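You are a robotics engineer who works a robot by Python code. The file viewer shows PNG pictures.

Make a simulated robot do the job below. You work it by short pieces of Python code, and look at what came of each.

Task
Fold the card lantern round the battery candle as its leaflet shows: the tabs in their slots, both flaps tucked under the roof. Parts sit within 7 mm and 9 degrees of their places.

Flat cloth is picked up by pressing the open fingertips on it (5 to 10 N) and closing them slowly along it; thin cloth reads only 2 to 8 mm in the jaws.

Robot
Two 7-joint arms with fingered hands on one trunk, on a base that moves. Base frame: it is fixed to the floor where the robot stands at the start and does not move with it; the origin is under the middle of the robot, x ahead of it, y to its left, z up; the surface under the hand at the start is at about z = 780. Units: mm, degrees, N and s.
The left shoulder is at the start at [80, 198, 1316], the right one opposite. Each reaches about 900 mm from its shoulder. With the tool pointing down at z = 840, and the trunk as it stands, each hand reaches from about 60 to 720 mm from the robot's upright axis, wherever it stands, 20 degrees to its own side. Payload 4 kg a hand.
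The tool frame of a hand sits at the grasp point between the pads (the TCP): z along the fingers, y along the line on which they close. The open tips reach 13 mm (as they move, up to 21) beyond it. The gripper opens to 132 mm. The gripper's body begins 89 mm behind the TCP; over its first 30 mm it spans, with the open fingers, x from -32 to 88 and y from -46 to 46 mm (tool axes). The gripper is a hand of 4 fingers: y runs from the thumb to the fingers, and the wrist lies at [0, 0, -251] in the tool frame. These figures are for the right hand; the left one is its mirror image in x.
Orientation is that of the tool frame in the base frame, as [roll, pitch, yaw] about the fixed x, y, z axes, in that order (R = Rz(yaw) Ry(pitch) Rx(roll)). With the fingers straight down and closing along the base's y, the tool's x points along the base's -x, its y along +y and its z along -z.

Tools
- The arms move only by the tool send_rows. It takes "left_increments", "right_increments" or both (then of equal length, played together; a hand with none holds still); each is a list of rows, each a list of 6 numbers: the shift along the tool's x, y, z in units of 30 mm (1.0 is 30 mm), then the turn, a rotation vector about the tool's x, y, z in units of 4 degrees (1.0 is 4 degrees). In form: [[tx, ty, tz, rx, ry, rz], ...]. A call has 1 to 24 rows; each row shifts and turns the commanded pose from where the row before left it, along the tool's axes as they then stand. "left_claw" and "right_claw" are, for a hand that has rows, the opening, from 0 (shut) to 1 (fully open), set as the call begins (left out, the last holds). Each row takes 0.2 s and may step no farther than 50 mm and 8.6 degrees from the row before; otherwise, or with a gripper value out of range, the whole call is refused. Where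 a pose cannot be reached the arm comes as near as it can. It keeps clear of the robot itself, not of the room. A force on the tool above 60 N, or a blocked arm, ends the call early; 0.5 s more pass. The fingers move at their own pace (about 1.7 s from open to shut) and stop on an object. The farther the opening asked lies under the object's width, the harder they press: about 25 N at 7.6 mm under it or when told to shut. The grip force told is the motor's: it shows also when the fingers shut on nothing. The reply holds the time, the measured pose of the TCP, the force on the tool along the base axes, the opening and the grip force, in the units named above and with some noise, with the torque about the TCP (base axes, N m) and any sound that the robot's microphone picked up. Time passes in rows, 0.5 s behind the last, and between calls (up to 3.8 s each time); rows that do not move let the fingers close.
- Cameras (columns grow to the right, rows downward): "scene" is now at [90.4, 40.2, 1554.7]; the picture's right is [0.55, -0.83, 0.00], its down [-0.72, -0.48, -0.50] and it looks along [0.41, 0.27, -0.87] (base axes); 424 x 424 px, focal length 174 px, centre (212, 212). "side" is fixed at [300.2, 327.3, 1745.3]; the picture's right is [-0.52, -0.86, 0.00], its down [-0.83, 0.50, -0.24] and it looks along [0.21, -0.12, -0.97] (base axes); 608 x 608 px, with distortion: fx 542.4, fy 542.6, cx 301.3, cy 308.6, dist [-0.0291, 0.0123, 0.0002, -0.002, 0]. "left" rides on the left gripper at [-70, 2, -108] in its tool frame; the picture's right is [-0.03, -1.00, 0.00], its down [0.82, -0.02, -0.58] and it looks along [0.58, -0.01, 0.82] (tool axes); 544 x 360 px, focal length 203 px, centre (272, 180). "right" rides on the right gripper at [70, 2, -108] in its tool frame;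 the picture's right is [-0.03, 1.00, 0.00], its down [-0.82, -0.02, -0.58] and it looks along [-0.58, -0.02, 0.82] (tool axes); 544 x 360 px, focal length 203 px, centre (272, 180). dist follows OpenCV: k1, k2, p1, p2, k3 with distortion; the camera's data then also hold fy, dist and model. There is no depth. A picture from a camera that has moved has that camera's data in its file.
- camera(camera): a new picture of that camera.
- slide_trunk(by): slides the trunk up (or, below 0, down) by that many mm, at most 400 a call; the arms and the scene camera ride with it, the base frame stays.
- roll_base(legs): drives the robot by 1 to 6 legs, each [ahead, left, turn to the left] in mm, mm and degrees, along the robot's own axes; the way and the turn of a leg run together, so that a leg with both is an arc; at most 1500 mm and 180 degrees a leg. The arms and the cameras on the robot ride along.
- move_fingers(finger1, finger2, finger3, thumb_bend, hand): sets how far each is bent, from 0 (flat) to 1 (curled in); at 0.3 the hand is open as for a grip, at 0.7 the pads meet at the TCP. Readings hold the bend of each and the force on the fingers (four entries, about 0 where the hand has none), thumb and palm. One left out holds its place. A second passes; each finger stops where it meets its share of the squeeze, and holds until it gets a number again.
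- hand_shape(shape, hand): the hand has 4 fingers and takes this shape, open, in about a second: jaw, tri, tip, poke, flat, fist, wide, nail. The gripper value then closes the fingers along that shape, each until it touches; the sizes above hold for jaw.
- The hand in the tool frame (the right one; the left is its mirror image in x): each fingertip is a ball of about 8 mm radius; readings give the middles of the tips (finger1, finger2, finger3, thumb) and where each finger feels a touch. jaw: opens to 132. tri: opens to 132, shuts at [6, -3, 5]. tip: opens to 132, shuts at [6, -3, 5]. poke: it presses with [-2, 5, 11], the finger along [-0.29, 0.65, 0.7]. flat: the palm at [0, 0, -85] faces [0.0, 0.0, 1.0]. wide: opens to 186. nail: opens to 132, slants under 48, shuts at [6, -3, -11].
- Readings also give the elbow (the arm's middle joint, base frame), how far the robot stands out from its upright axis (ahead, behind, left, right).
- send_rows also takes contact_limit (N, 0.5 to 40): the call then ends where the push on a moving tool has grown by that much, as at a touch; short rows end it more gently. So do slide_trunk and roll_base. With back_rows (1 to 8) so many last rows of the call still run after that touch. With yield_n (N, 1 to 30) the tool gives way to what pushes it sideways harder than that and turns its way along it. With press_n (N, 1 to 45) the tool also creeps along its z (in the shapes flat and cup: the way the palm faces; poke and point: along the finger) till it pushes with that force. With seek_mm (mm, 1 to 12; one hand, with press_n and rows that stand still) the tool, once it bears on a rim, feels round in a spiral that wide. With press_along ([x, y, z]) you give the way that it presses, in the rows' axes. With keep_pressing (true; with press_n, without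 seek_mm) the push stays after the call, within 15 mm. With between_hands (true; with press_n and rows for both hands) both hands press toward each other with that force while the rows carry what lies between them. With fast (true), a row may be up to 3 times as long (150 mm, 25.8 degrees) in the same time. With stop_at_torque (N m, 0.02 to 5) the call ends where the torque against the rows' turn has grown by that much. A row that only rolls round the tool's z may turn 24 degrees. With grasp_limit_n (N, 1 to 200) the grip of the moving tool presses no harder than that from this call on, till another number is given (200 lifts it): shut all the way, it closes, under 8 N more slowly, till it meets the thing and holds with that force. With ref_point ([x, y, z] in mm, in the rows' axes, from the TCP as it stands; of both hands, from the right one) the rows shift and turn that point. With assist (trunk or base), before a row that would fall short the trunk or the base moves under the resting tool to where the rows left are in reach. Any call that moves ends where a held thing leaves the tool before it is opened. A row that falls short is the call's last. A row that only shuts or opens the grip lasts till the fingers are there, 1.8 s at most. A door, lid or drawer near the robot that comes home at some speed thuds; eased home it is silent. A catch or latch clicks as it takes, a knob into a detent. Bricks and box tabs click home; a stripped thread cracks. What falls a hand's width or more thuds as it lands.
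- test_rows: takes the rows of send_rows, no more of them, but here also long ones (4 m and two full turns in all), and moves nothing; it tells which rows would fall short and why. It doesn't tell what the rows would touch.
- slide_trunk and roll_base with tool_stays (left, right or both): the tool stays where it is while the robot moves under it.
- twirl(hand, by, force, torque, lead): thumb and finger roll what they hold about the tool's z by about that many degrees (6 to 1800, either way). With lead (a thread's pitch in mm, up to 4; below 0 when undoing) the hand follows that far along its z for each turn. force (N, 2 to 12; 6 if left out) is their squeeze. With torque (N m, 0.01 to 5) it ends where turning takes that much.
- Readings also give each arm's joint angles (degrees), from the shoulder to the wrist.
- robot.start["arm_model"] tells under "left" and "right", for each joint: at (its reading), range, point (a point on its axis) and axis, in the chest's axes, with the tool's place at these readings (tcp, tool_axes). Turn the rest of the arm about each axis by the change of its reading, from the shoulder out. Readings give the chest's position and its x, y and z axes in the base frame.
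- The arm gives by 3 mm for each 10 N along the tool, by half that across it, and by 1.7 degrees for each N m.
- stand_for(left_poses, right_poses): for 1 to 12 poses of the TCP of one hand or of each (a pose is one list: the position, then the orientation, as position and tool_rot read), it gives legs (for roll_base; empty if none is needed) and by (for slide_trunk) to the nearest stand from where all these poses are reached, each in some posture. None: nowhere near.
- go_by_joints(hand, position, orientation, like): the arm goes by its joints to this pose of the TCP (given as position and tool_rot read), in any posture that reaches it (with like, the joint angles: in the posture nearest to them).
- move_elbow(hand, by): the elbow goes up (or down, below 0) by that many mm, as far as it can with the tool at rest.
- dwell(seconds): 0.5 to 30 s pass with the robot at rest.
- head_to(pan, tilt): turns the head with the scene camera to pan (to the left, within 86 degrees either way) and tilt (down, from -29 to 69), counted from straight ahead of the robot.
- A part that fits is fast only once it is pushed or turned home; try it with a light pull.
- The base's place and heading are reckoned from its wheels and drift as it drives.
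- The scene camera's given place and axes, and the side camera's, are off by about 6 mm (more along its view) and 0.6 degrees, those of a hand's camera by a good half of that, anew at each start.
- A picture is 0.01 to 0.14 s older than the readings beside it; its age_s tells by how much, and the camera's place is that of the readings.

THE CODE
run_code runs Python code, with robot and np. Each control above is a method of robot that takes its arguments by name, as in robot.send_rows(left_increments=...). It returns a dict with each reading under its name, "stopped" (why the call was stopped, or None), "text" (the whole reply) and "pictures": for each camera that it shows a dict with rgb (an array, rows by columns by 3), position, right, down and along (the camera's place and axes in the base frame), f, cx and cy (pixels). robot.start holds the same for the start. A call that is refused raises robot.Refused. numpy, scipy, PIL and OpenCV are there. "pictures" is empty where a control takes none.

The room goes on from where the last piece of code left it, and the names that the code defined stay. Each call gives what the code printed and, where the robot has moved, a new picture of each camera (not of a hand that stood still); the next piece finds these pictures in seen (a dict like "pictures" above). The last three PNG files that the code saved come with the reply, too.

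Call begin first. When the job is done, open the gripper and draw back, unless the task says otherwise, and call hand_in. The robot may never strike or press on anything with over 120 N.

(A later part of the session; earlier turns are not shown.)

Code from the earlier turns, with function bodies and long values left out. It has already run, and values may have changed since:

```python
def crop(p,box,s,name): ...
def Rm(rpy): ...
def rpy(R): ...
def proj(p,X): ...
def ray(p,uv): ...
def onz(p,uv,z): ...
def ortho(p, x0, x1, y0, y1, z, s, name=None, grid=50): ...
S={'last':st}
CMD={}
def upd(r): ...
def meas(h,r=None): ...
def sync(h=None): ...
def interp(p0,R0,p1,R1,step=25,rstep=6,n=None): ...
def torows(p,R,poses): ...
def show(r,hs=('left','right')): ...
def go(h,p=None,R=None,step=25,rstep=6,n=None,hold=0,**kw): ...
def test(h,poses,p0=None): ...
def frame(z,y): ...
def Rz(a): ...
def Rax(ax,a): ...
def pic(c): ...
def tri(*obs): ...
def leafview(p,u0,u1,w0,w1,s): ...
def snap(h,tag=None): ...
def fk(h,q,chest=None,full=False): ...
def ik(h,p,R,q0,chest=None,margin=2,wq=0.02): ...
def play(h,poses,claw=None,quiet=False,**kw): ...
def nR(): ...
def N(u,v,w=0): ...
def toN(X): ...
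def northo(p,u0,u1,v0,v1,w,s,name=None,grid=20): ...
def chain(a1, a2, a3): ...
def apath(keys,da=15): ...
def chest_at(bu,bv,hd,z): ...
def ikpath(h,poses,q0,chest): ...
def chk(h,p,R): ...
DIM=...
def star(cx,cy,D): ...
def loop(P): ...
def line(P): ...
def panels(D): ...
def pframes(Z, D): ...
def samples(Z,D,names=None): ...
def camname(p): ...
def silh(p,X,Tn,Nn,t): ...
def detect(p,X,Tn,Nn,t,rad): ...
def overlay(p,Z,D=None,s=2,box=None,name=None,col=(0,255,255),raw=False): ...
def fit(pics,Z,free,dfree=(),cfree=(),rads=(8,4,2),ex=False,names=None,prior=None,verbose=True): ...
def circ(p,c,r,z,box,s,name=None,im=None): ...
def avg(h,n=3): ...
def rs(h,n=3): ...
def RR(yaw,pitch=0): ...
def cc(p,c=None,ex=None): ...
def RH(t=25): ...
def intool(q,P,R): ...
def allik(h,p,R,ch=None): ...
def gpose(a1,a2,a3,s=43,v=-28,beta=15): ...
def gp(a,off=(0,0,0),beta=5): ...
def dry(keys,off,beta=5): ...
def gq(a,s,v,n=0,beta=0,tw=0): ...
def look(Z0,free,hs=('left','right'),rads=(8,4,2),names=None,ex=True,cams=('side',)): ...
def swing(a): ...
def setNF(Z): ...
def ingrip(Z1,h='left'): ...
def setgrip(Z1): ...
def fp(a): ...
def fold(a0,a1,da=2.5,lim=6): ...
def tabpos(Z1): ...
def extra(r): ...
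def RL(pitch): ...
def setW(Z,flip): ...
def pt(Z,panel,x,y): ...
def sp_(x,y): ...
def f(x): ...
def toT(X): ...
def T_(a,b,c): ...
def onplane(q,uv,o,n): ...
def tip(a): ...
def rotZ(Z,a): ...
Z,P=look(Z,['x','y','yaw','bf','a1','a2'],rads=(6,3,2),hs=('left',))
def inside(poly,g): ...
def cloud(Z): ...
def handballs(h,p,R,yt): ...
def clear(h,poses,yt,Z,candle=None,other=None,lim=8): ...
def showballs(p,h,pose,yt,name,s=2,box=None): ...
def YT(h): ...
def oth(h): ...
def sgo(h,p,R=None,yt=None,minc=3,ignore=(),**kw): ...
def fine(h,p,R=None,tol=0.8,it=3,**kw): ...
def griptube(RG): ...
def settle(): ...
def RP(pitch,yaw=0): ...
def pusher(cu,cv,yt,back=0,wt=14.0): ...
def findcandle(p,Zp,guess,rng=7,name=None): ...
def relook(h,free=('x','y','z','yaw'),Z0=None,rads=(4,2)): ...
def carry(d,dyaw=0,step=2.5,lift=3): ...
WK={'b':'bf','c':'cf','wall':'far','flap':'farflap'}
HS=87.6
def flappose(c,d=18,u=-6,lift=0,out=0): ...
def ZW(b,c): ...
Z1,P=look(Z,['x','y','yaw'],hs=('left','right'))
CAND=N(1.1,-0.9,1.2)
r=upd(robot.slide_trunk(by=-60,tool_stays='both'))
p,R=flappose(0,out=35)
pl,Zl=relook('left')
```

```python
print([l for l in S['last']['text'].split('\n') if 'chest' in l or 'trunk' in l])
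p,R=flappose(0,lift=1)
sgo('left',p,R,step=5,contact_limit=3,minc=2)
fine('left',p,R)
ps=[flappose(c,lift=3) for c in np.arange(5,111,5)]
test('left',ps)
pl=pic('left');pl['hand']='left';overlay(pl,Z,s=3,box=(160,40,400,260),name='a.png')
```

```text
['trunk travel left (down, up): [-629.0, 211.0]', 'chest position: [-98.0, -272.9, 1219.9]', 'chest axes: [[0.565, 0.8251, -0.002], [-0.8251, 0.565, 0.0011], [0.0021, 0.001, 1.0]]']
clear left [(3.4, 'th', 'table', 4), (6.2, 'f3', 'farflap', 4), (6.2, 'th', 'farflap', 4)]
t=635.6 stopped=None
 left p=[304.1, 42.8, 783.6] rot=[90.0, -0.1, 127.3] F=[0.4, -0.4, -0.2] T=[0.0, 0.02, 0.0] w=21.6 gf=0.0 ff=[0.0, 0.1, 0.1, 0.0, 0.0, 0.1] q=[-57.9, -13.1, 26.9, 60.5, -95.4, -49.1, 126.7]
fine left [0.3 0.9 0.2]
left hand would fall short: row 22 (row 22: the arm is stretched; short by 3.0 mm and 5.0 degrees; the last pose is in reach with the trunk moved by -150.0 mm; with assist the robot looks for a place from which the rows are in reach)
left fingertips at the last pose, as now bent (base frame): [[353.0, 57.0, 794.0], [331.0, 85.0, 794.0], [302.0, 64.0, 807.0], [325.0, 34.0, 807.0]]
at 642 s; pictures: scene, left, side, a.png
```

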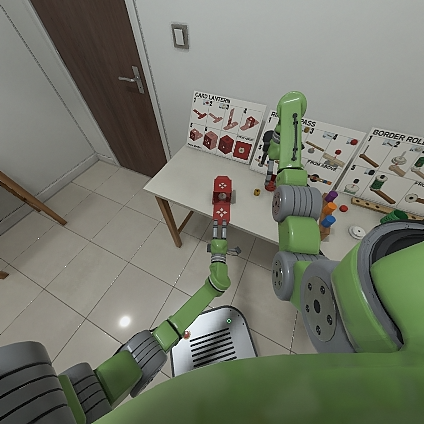

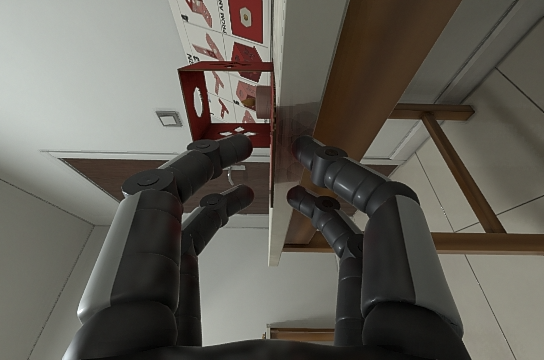

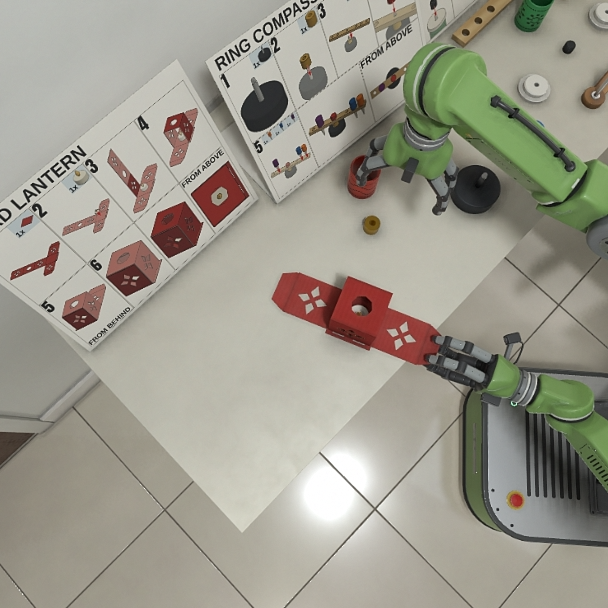

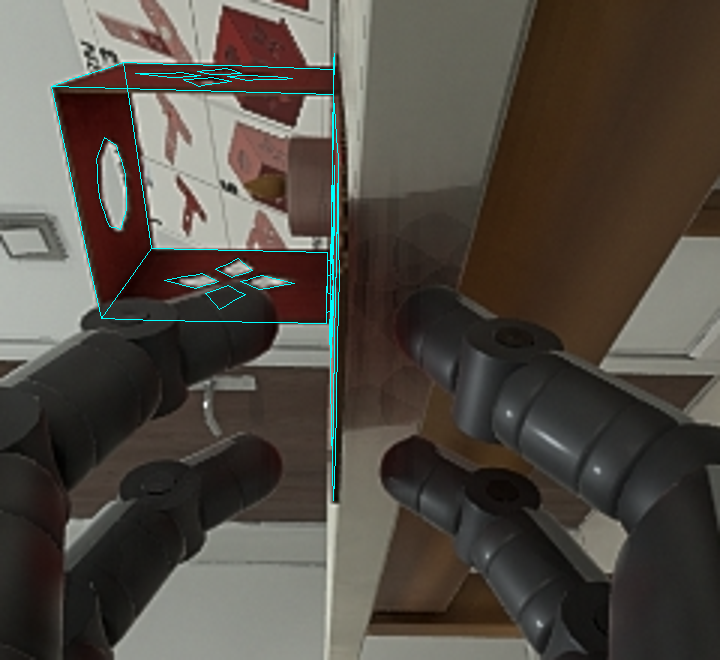

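```python
r=go('left',claw=0.0,hold=8,grasp_limit_n=12);print(r['left_fingertips'],extra(r))
rs('left')
r=play('left',[flappose(c,lift=min(3,1.5+c/5)) for c in np.arange(0,46,3)]+[flappose(45,lift=3)]*2,contact_limit=5);print(r['left_fingertips'],extra(r))
Z1,P=look(dict(Z,cf=45,bf=2),['x','y','yaw','bf','cf'],hs=('left','right'))
overlay(P['left'],Z1,s=2,name='a.png');overlay(P['right'],Z1,s=4,box=(220,140,440,300),name='b.png')
```

```text
t=644.3 stopped=None
 left p=[305.8, 43.1, 783.1] rot=[90.4, -0.2, 127.2] F=[-0.2, -0.7, 0.2] T=[-0.01, -0.02, -0.01] w=0.1 gf=11.6 ff=[12.1, 9.8, 10.1, 0.0, 11.9, 0.0] q=[-57.9, -12.8, 26.8, 60.2, -95.3, -48.9, 126.6]
[[-18.4, 6.4, 5.9], [16.9, 6.6, 4.7], [17.9, -5.7, 5.3], [-18.7, -5.8, 4.9]] ["left joints allow a turn about the tool's z of: [320.0, -50.0]", 'stops so far: 1']
t=649.9 stopped=None
 left p=[309.3, 46.0, 800.0] rot=[134.5, 0.0, 127.4] F=[0.3, 0.1, 1.2] T=[0.03, -0.07, 0.03] w=0.1 gf=11.8 ff=[12.4, 10.7, 11.1, 0.0, 11.8, 0.0] q=[-50.5, -23.9, 69.1, 51.2, -7.6, -68.6, 57.4]
[[-18.4, 6.4, 5.9], [17.3, 7.8, 3.9], [17.9, -5.7, 5.3], [-18.7, -5.8, 4.9]] ["left joints allow a turn about the tool's z of: [230.0, -110.0]", 'stops so far: 1']
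{'x': 428.83, 'y': 130.83, 'yaw': 127.64, 'bf': 2.34, 'cf': 77.3} n [301, 193, 273] med [0.19, 0.25, 0.2]
at 650 s; pictures: scene, left, side, a.png, b.png
```

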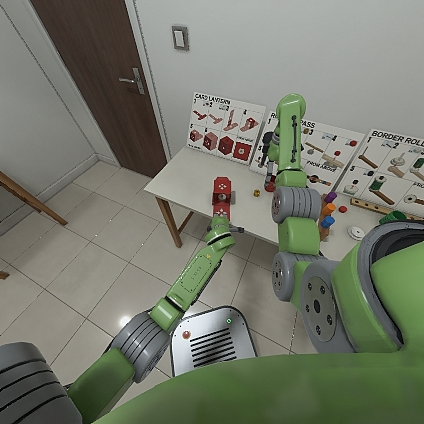

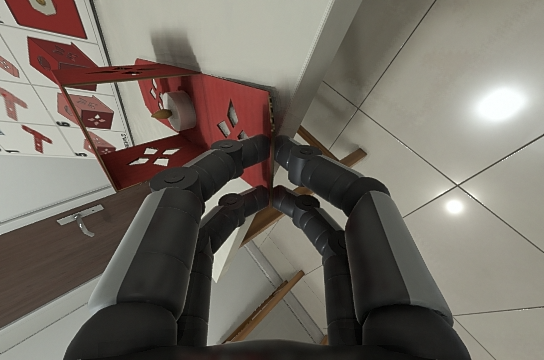

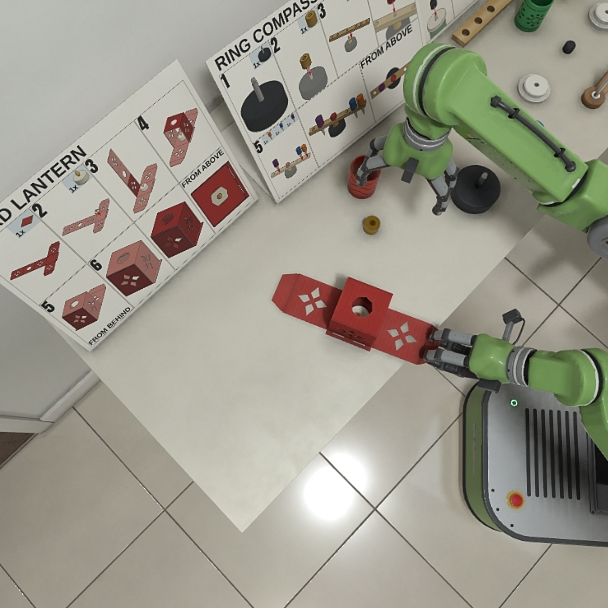

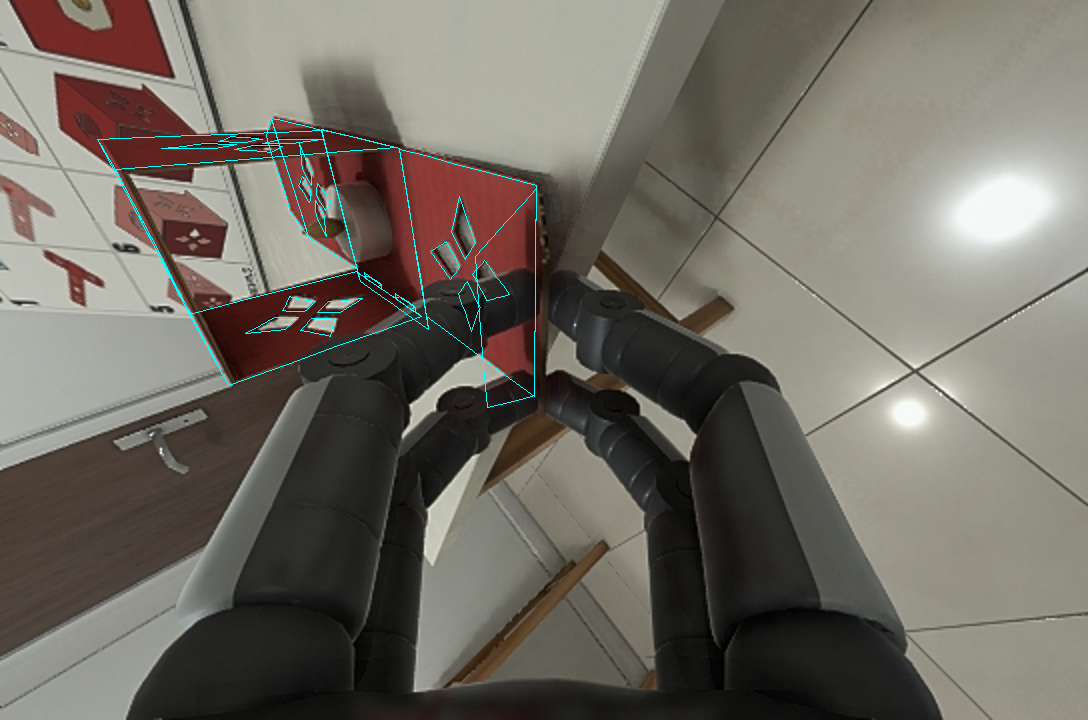

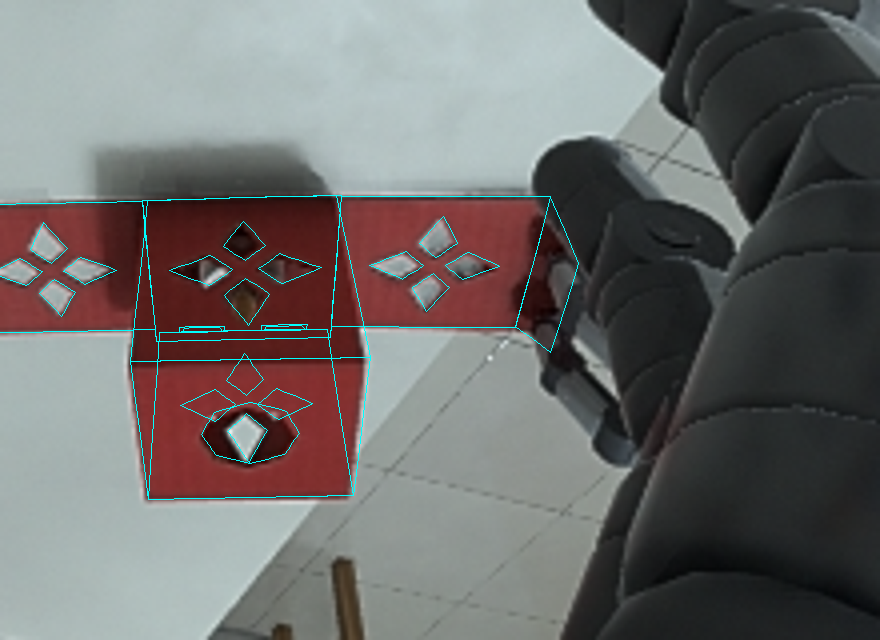

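```python
ps=[flappose(c,lift=4) for c in np.arange(48,103,3)]
clear('left',ps,7,dict(Z,cf=-90),CAND,oth('left'))
r=play('left',ps+[ps[-1]]*2,contact_limit=5);print(r['left_fingertips'],extra(r))
Z1,P=look(dict(Z,cf=100,bf=2),['x','y','yaw','bf'],hs=('left','right'))
overlay(P['left'],Z1,s=2,name='a.png');overlay(P['right'],Z1,s=4,box=(220,140,440,300),name='b.png')
```

```text
clear left []
t=654.2 stopped=None
 left p=[325.6, 59.3, 807.3] rot=[-168.3, 0.1, 127.3] F=[1.0, -0.4, 0.2] T=[0.03, -0.05, 0.0] w=0.1 gf=12.3 ff=[13.0, 10.7, 10.8, 0.0, 12.7, 0.1] q=[-38.0, 55.1, 25.9, 3.3, 43.0, -116.8, 58.8]
[[-18.4, 5.3, 5.9], [17.3, 7.8, 3.9], [17.9, -5.7, 5.3], [-18.7, -5.8, 4.9]] ["left joints allow a turn about the tool's z of: [240.0, -110.0]", 'stops so far: 1']
{'x': 430.89, 'y': 129.75, 'yaw': 126.95, 'bf': 3.04} n [233, 62, 245] med [0.19, 0.13, 0.2]
at 654 s; pictures: scene, left, side, a.png, b.png
```

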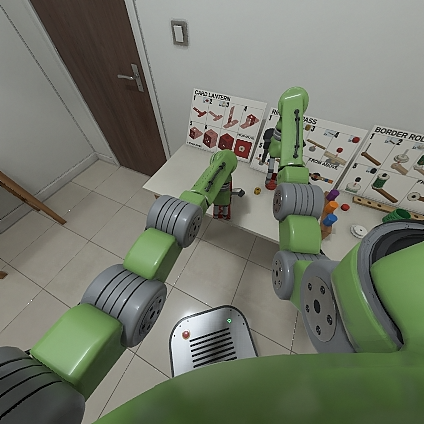

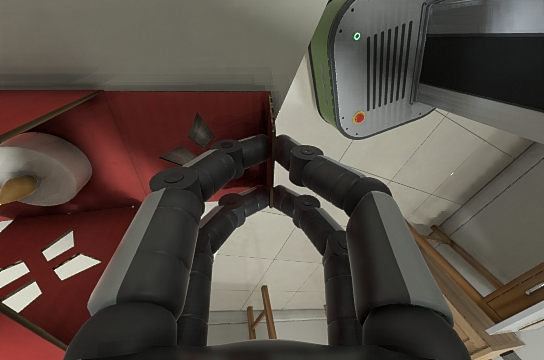

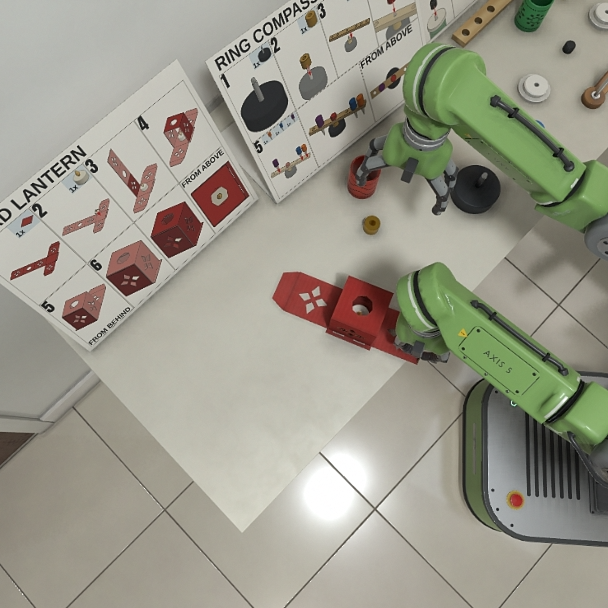

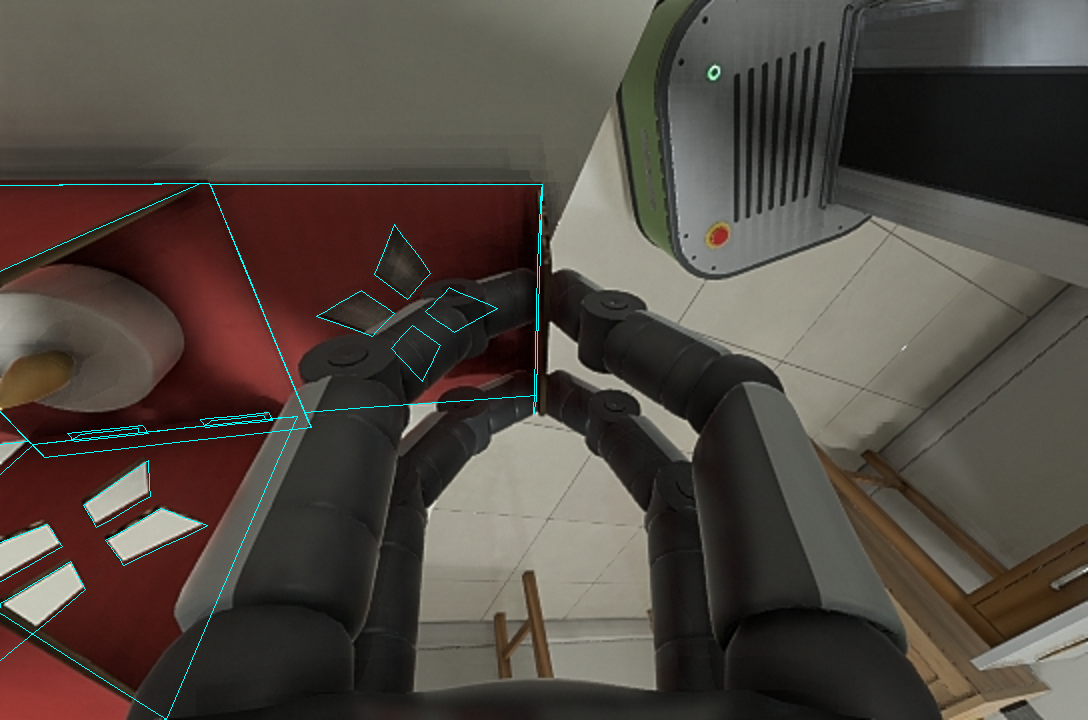

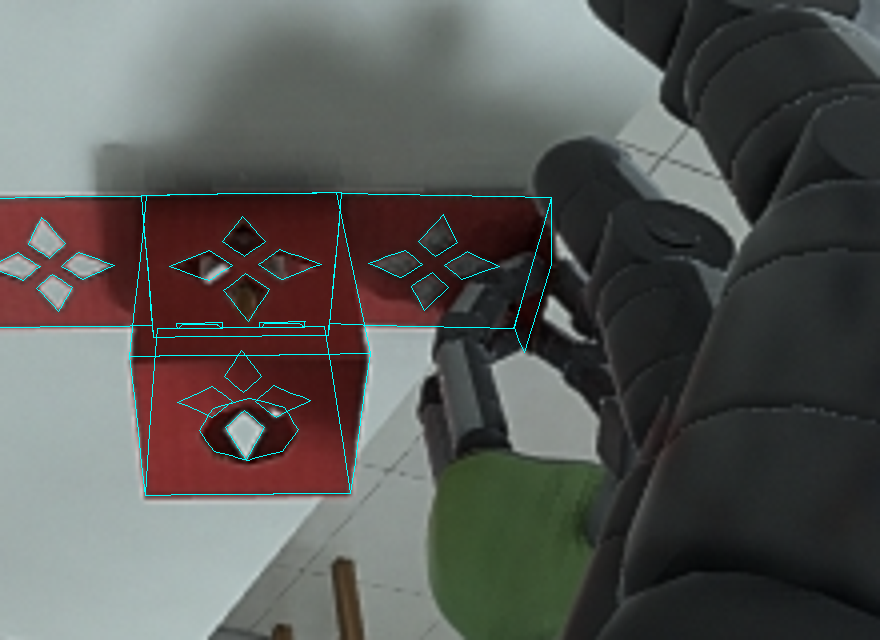

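```python
ps=[flappose(c,lift=4) for c in np.arange(99,85,-3)]
r=play('left',ps+[ps[-1]],contact_limit=5)
r=go('left',claw=0.17,hold=4);print(r['left_fingertips'],extra(r))
Z1,P=look(dict(Z,cf=80,bf=2),['x','y','yaw','bf','cf'],hs=('left','right'))
overlay(P['left'],Z1,s=5,box=(200,60,360,230),name='a.png');overlay(P['right'],Z1,s=4,box=(220,140,440,300),name='b.png')
crop(P['left'],(200,60,360,230),5,'c.png')
```

```text
t=655.9 stopped=None
 left p=[320.7, 55.6, 808.0] rot=[176.3, 0.1, 127.2] F=[0.0, -0.3, 0.1] T=[0.04, -0.01, 0.04] w=0.1 gf=12.7 ff=[12.8, 10.5, 10.6, 0.0, 12.9, 0.0] q=[-40.5, 22.1, 56.6, 19.4, 37.3, -116.1, 60.8]
t=658.1 stopped=None
 left p=[320.5, 55.8, 808.2] rot=[176.4, 0.0, 127.4] F=[0.6, 0.4, -0.1] T=[0.03, -0.03, 0.0] w=22.6 gf=0.1 ff=[0.0, 0.0, 0.0, 0.0, 0.0, 0.0] q=[-40.4, 22.2, 56.6, 19.3, 37.4, -116.1, 60.8]
[[-17.6, 19.1, 4.9], [17.9, 19.0, 4.9], [18.2, -19.1, 5.8], [-19.6, -19.3, 4.8]] ["left joints allow a turn about the tool's z of: [240.0, -110.0]", 'stops so far: 1']
{'x': 434.65, 'y': 132.98, 'yaw': 126.65, 'bf': 1.16, 'cf': 60.73} n [274, 141, 278] med [0.19, 0.22, 0.18]
at 658 s; pictures: scene, left, side, a.png, b.png, c.png
```

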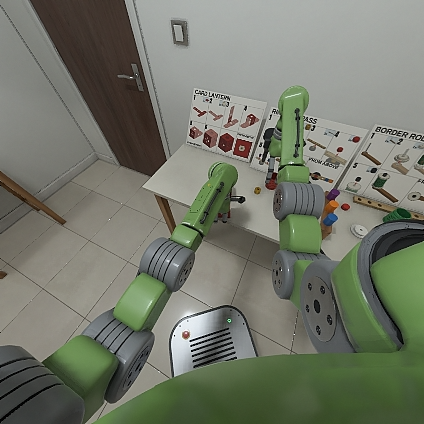

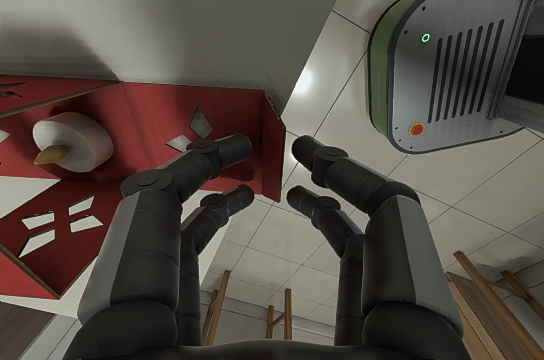

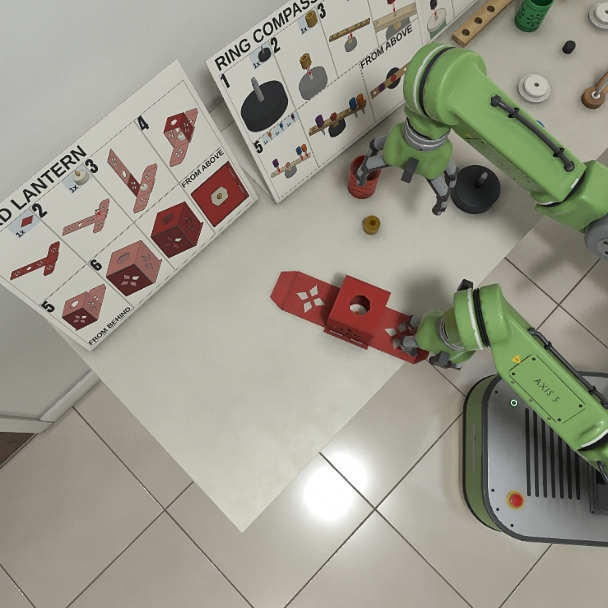

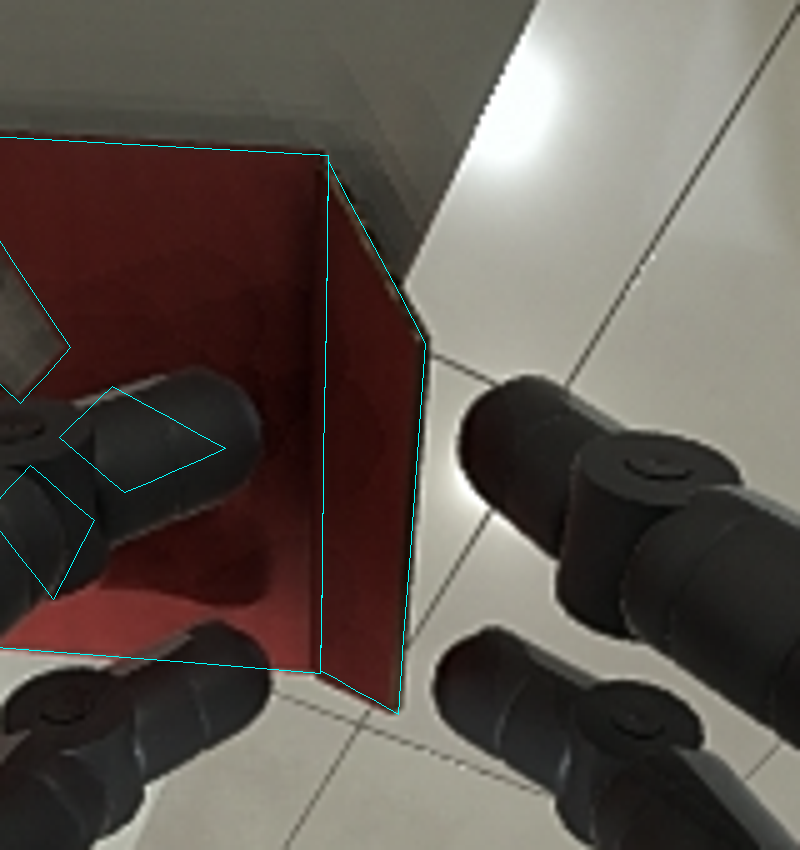

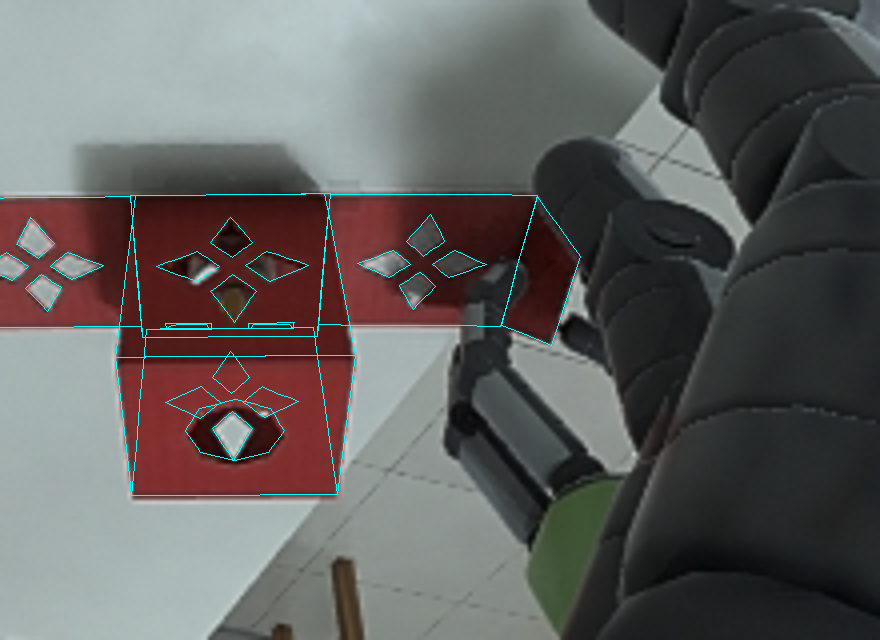

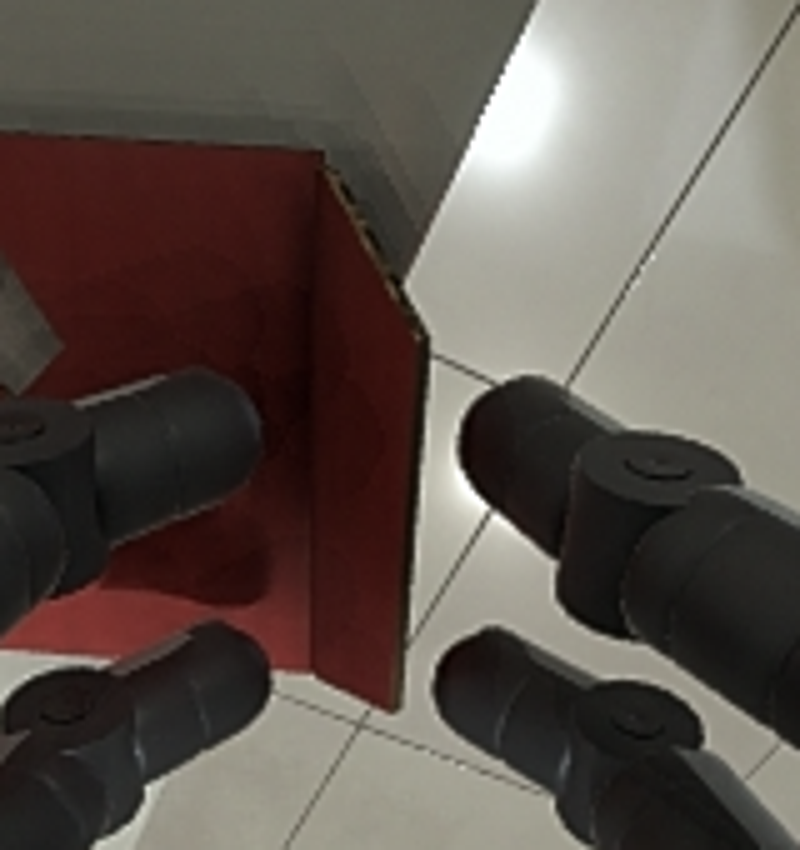

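```python
Z.update(x=Z1['x'],y=Z1['y'],yaw=Z1['yaw'],bf=0,cf=61);setW(Z,True);CAND=N(1.1,-0.9,1.2)
rs('left')
p,R=flappose(62,lift=2,out=25)
sgo('left',p,RL(75),step=4,rstep=2,contact_limit=3,minc=0.5)
sgo('left',N(0,-185,60),RL(35),step=12,rstep=5)
sgo('left',N(0,-200,40),RL(10),step=12,rstep=5)
print(T_)
RGn=frame([0,0,-1],nR()@[-1,0,0]);RGf=frame([0,0,-1],nR()@[1,0,0])
rs('right');print(rpy(CMD['right'][1]),rpy(RGn),rpy(RGf))
ps=interp(*CMD['right'],N(0,0,150),RGn,25,6);clear('right',ps,YT('right'),Z,CAND,oth('left'),lim=30);test('right',ps)
```

```text
clear left [(6.4, 'th', 'farflap', 0), (6.7, 'f3', 'farflap', 0)]
t=661.3 stopped=None
 left p=[308.3, 46.2, 826.6] rot=[165.4, 0.3, 126.4] F=[0.9, -1.1, 0.0] T=[-0.01, -0.05, -0.02] w=22.6 gf=0.1 ff=[0.0, 0.0, 0.0, 0.0, 0.1, 0.1] q=[-43.1, 3.1, 69.3, 34.3, 31.6, -113.5, 60.3]
clear left []
t=663.7 stopped=None
 left p=[286.0, 21.0, 843.1] rot=[125.1, 0.2, 126.7] F=[0.7, 0.1, -0.2] T=[-0.01, 0.0, 0.02] w=22.7 gf=0.1 ff=[0.1, 0.0, 0.0, 0.0, 0.1, 0.0] q=[-56.5, -31.5, 64.8, 72.5, -14.0, -73.1, 62.1]
clear left []
t=665.2 stopped=None
 left p=[274.1, 12.1, 821.5] rot=[100.1, -0.1, 126.6] F=[0.0, -0.1, 0.9] T=[-0.01, -0.01, 0.01] w=22.7 gf=0.0 ff=[0.1, 0.0, 0.0, 0.0, 0.1, 0.0] q=[-63.1, -30.1, 43.9, 75.3, -62.7, -52.2, 94.6]
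<function T_ at 0x7f674df32a20>
[-179.8    0.2  -52.5] [ 180.      0.   -143.35] [180.     0.    36.65]
clear right [(-104.0, 'wrist', 'otherhand', 0), (-76.1, 'flange', 'otherhand', 0), (-32.1, 'palm', 'otherhand', 1), (-29.0, 'cam', 'otherhand', 3), (-21.8, 'f1', 'otherhand', 1), (-18.1, 'th', 'otherhand', 1), (-18.0, 'f3', 'otherhand', 0), (-15.5, 'block', 'otherhand', 0), (-12.5, 'f2', 'otherhand', 0)]
every row is in reach
right fingertips at the last pose, as now bent (base frame): [[383.0, 175.0, 927.0], [412.0, 196.0, 926.0], [489.0, 94.0, 927.0], [460.0, 72.0, 927.0]]
at 667 s; pictures: scene, left, side
```

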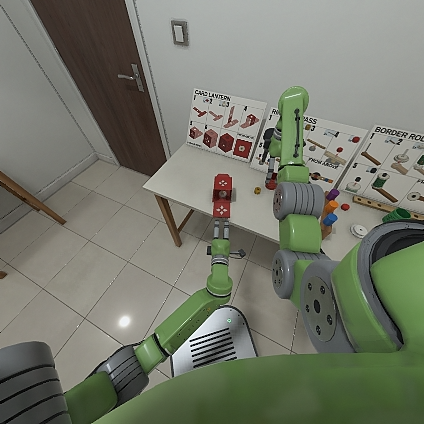

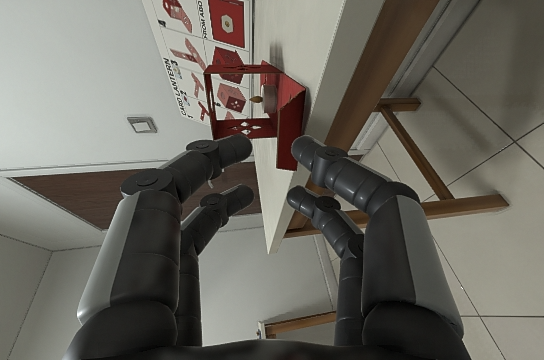

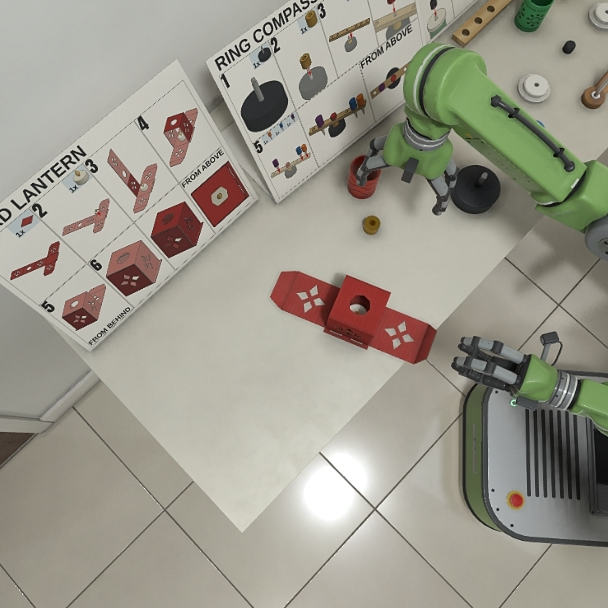

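```python
sgo('right',N(0,0,150),RGn,step=20,minc=10)
fine('right',N(0,0,130),RGn,tol=1.5)
Z1,P=look(Z,['x','y','yaw','bf','cf'],hs=('left','right'))
overlay(P['left'],Z1,s=2,name='a.png');overlay(P['right'],Z1,s=2,name='b.png')
print(toT(N(0,0)),toT(N(18,-120)),toT(N(-18,-120)))
```

```text
clear right []
t=671.0 stopped=None
 right p=[436.1, 134.7, 931.2] rot=[-179.8, 0.1, -143.2] F=[-0.6, -0.4, 0.1] T=[-0.02, 0.0, -0.01] w=111.9 gf=0.1 ff=[0.0, 0.1, 0.0, 0.0, 0.0, 0.0] q=[1.3, 33.9, 62.0, 12.2, 52.3, -138.0, -20.0]
fine right [0.2 0.2 0.4]
{'x': 433.77, 'y': 133.65, 'yaw': 126.83, 'bf': 0.15, 'cf': 61.15} n [261, 171, 150] med [0.19, 0.33, 0.22]
[-22.4 124.5   1.2] [38.6  19.61  1.2 ] [5.14 6.33 1.2 ]
at 677 s; pictures: scene, right, side, a.png, b.png
```

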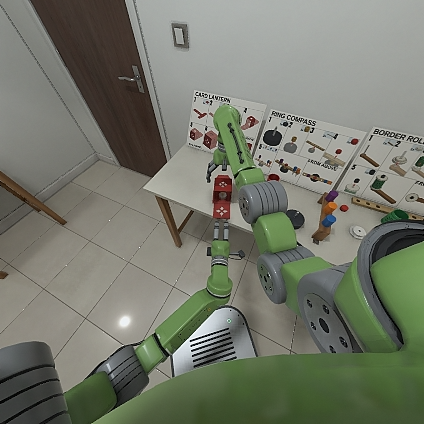

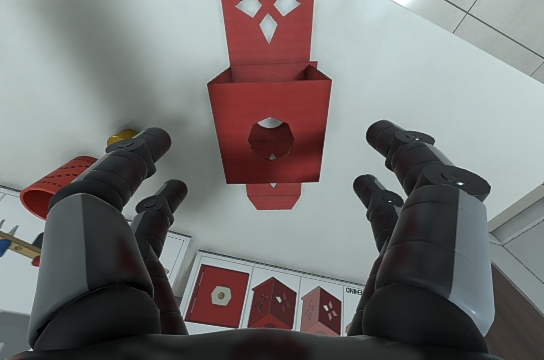

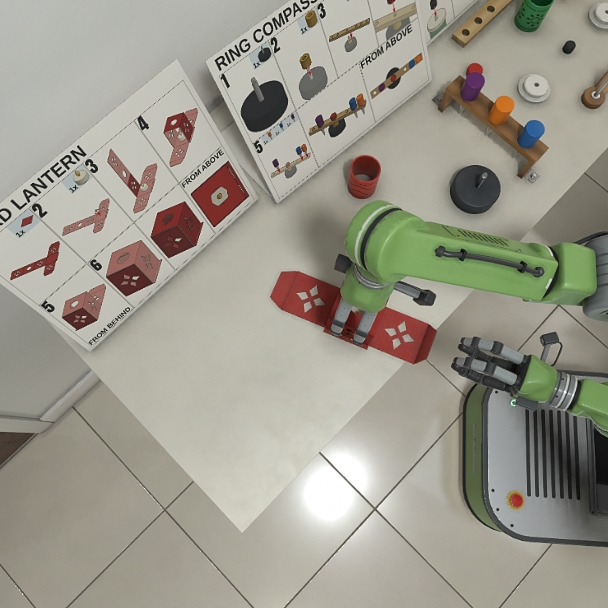

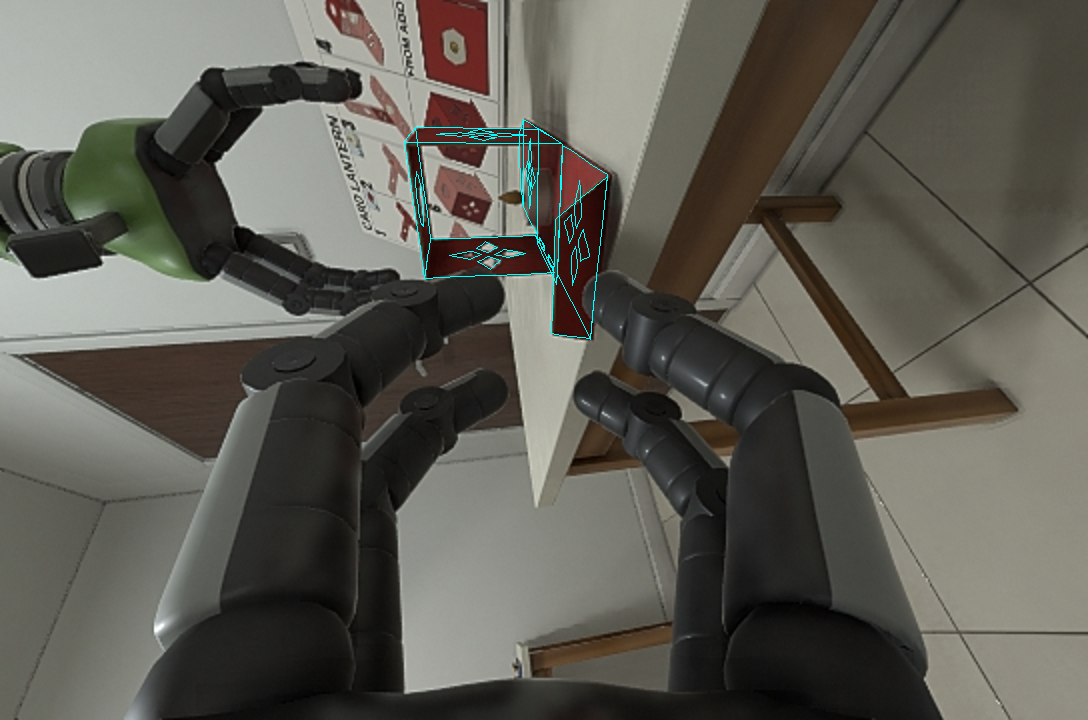

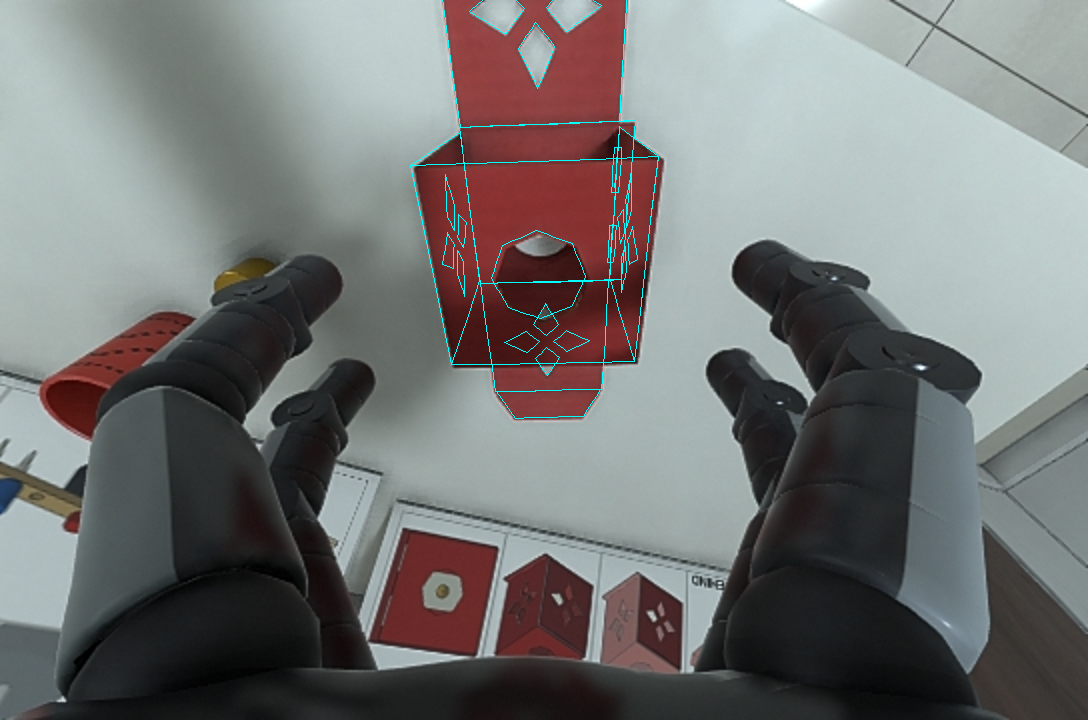

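```python
Z.update(x=434.0,y=133.4,yaw=126.75);setW(Z,True);CAND=N(1.1,-0.9,1.2)
sgo('left',N(10,-235,35),RL(10),step=15)
griptube(RGn)
nout=T_(0,-1,0)-T_(0,0,0);print(nout)
carry(32*nout)
setW(Z,True);CAND=N(1.1,-0.9,1.2)
Z1,P=look(Z,['x','y','z','yaw','rx','ry','bf','cf'],hs=('left','right'))
overlay(P['left'],Z1,s=2,name='a.png');overlay(P['right'],Z1,s=2,name='b.png');print(Z)
```

```text
clear left []
t=678.3 stopped=None
 left p=[251.2, -15.1, 817.3] rot=[100.1, -0.1, 126.6] F=[0.9, -0.4, -0.4] T=[0.01, 0.01, 0.01] w=22.7 gf=0.1 ff=[0.0, 0.0, 0.0, 0.1, 0.0, 0.0] q=[-69.6, -33.6, 45.3, 74.4, -64.3, -59.1, 102.5]
clear right []
t=680.8 stopped=None
 right p=[434.9, 133.8, 865.1] rot=[-179.7, -0.2, -143.8] F=[0.3, 1.3, 0.1] T=[0.0, -0.05, 0.03] w=111.9 gf=0.0 ff=[0.0, 0.0, 0.0, 0.0, 0.1, 0.1] q=[1.3, 29.0, 55.1, 18.3, 45.8, -128.3, -26.0]
fine right [0.  0.7 0.4]
t=685.9 stopped=None
 right p=[434.6, 133.8, 865.5] rot=[-179.7, -0.1, -143.8] F=[0.7, -0.4, 0.0] T=[-0.02, -0.03, -0.02] w=77.5 gf=5.9 ff=[4.9, 5.1, 6.4, 0.0, 3.4, 0.0] q=[1.3, 28.9, 55.2, 18.3, 45.8, -128.3, -26.0]
[[18.1, 43.6, 5.4], [-18.5, 45.3, 4.7], [-17.7, -47.2, 4.9], [17.5, -50.6, 5.0]]
[-0.97 -0.26  0.  ]
t=691.3 stopped=None
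 right p=[403.8, 125.6, 868.5] rot=[-179.7, -0.1, -143.8] F=[0.4, 0.9, -0.5] T=[0.01, -0.02, 0.01] w=77.5 gf=6.4 ff=[4.9, 5.1, 6.4, 0.0, 3.5, 0.1] q=[-1.0, 20.3, 64.7, 19.3, 47.9, -131.6, -21.6]
settled [403.4, 124.4, 865.0] [-0.32, -0.02, 0.75]
{'x': 404.47, 'y': 122.77, 'z': 782.44, 'yaw': 127.77, 'rx': 0.06, 'ry': 0.29, 'bf': 0.32, 'cf': 60.77} n [249, 144, 146] med [0.18, 0.24, 0.21]
{'x': np.float64(403.09003559238226), 'y': np.float64(125.11905196733042), 'z': 781.9, 'yaw': 126.75, 'a1': np.float64(89.48513364975746), 'a2': np.float64(90.09850639894533), 'a3': 90, 'bf': 0, 'cf': 61, 'bn': 0, 'cn': 0.0, 'rx': 0, 'ry': 0}
at 697 s; pictures: scene, right, left, side, a.png, b.png
```

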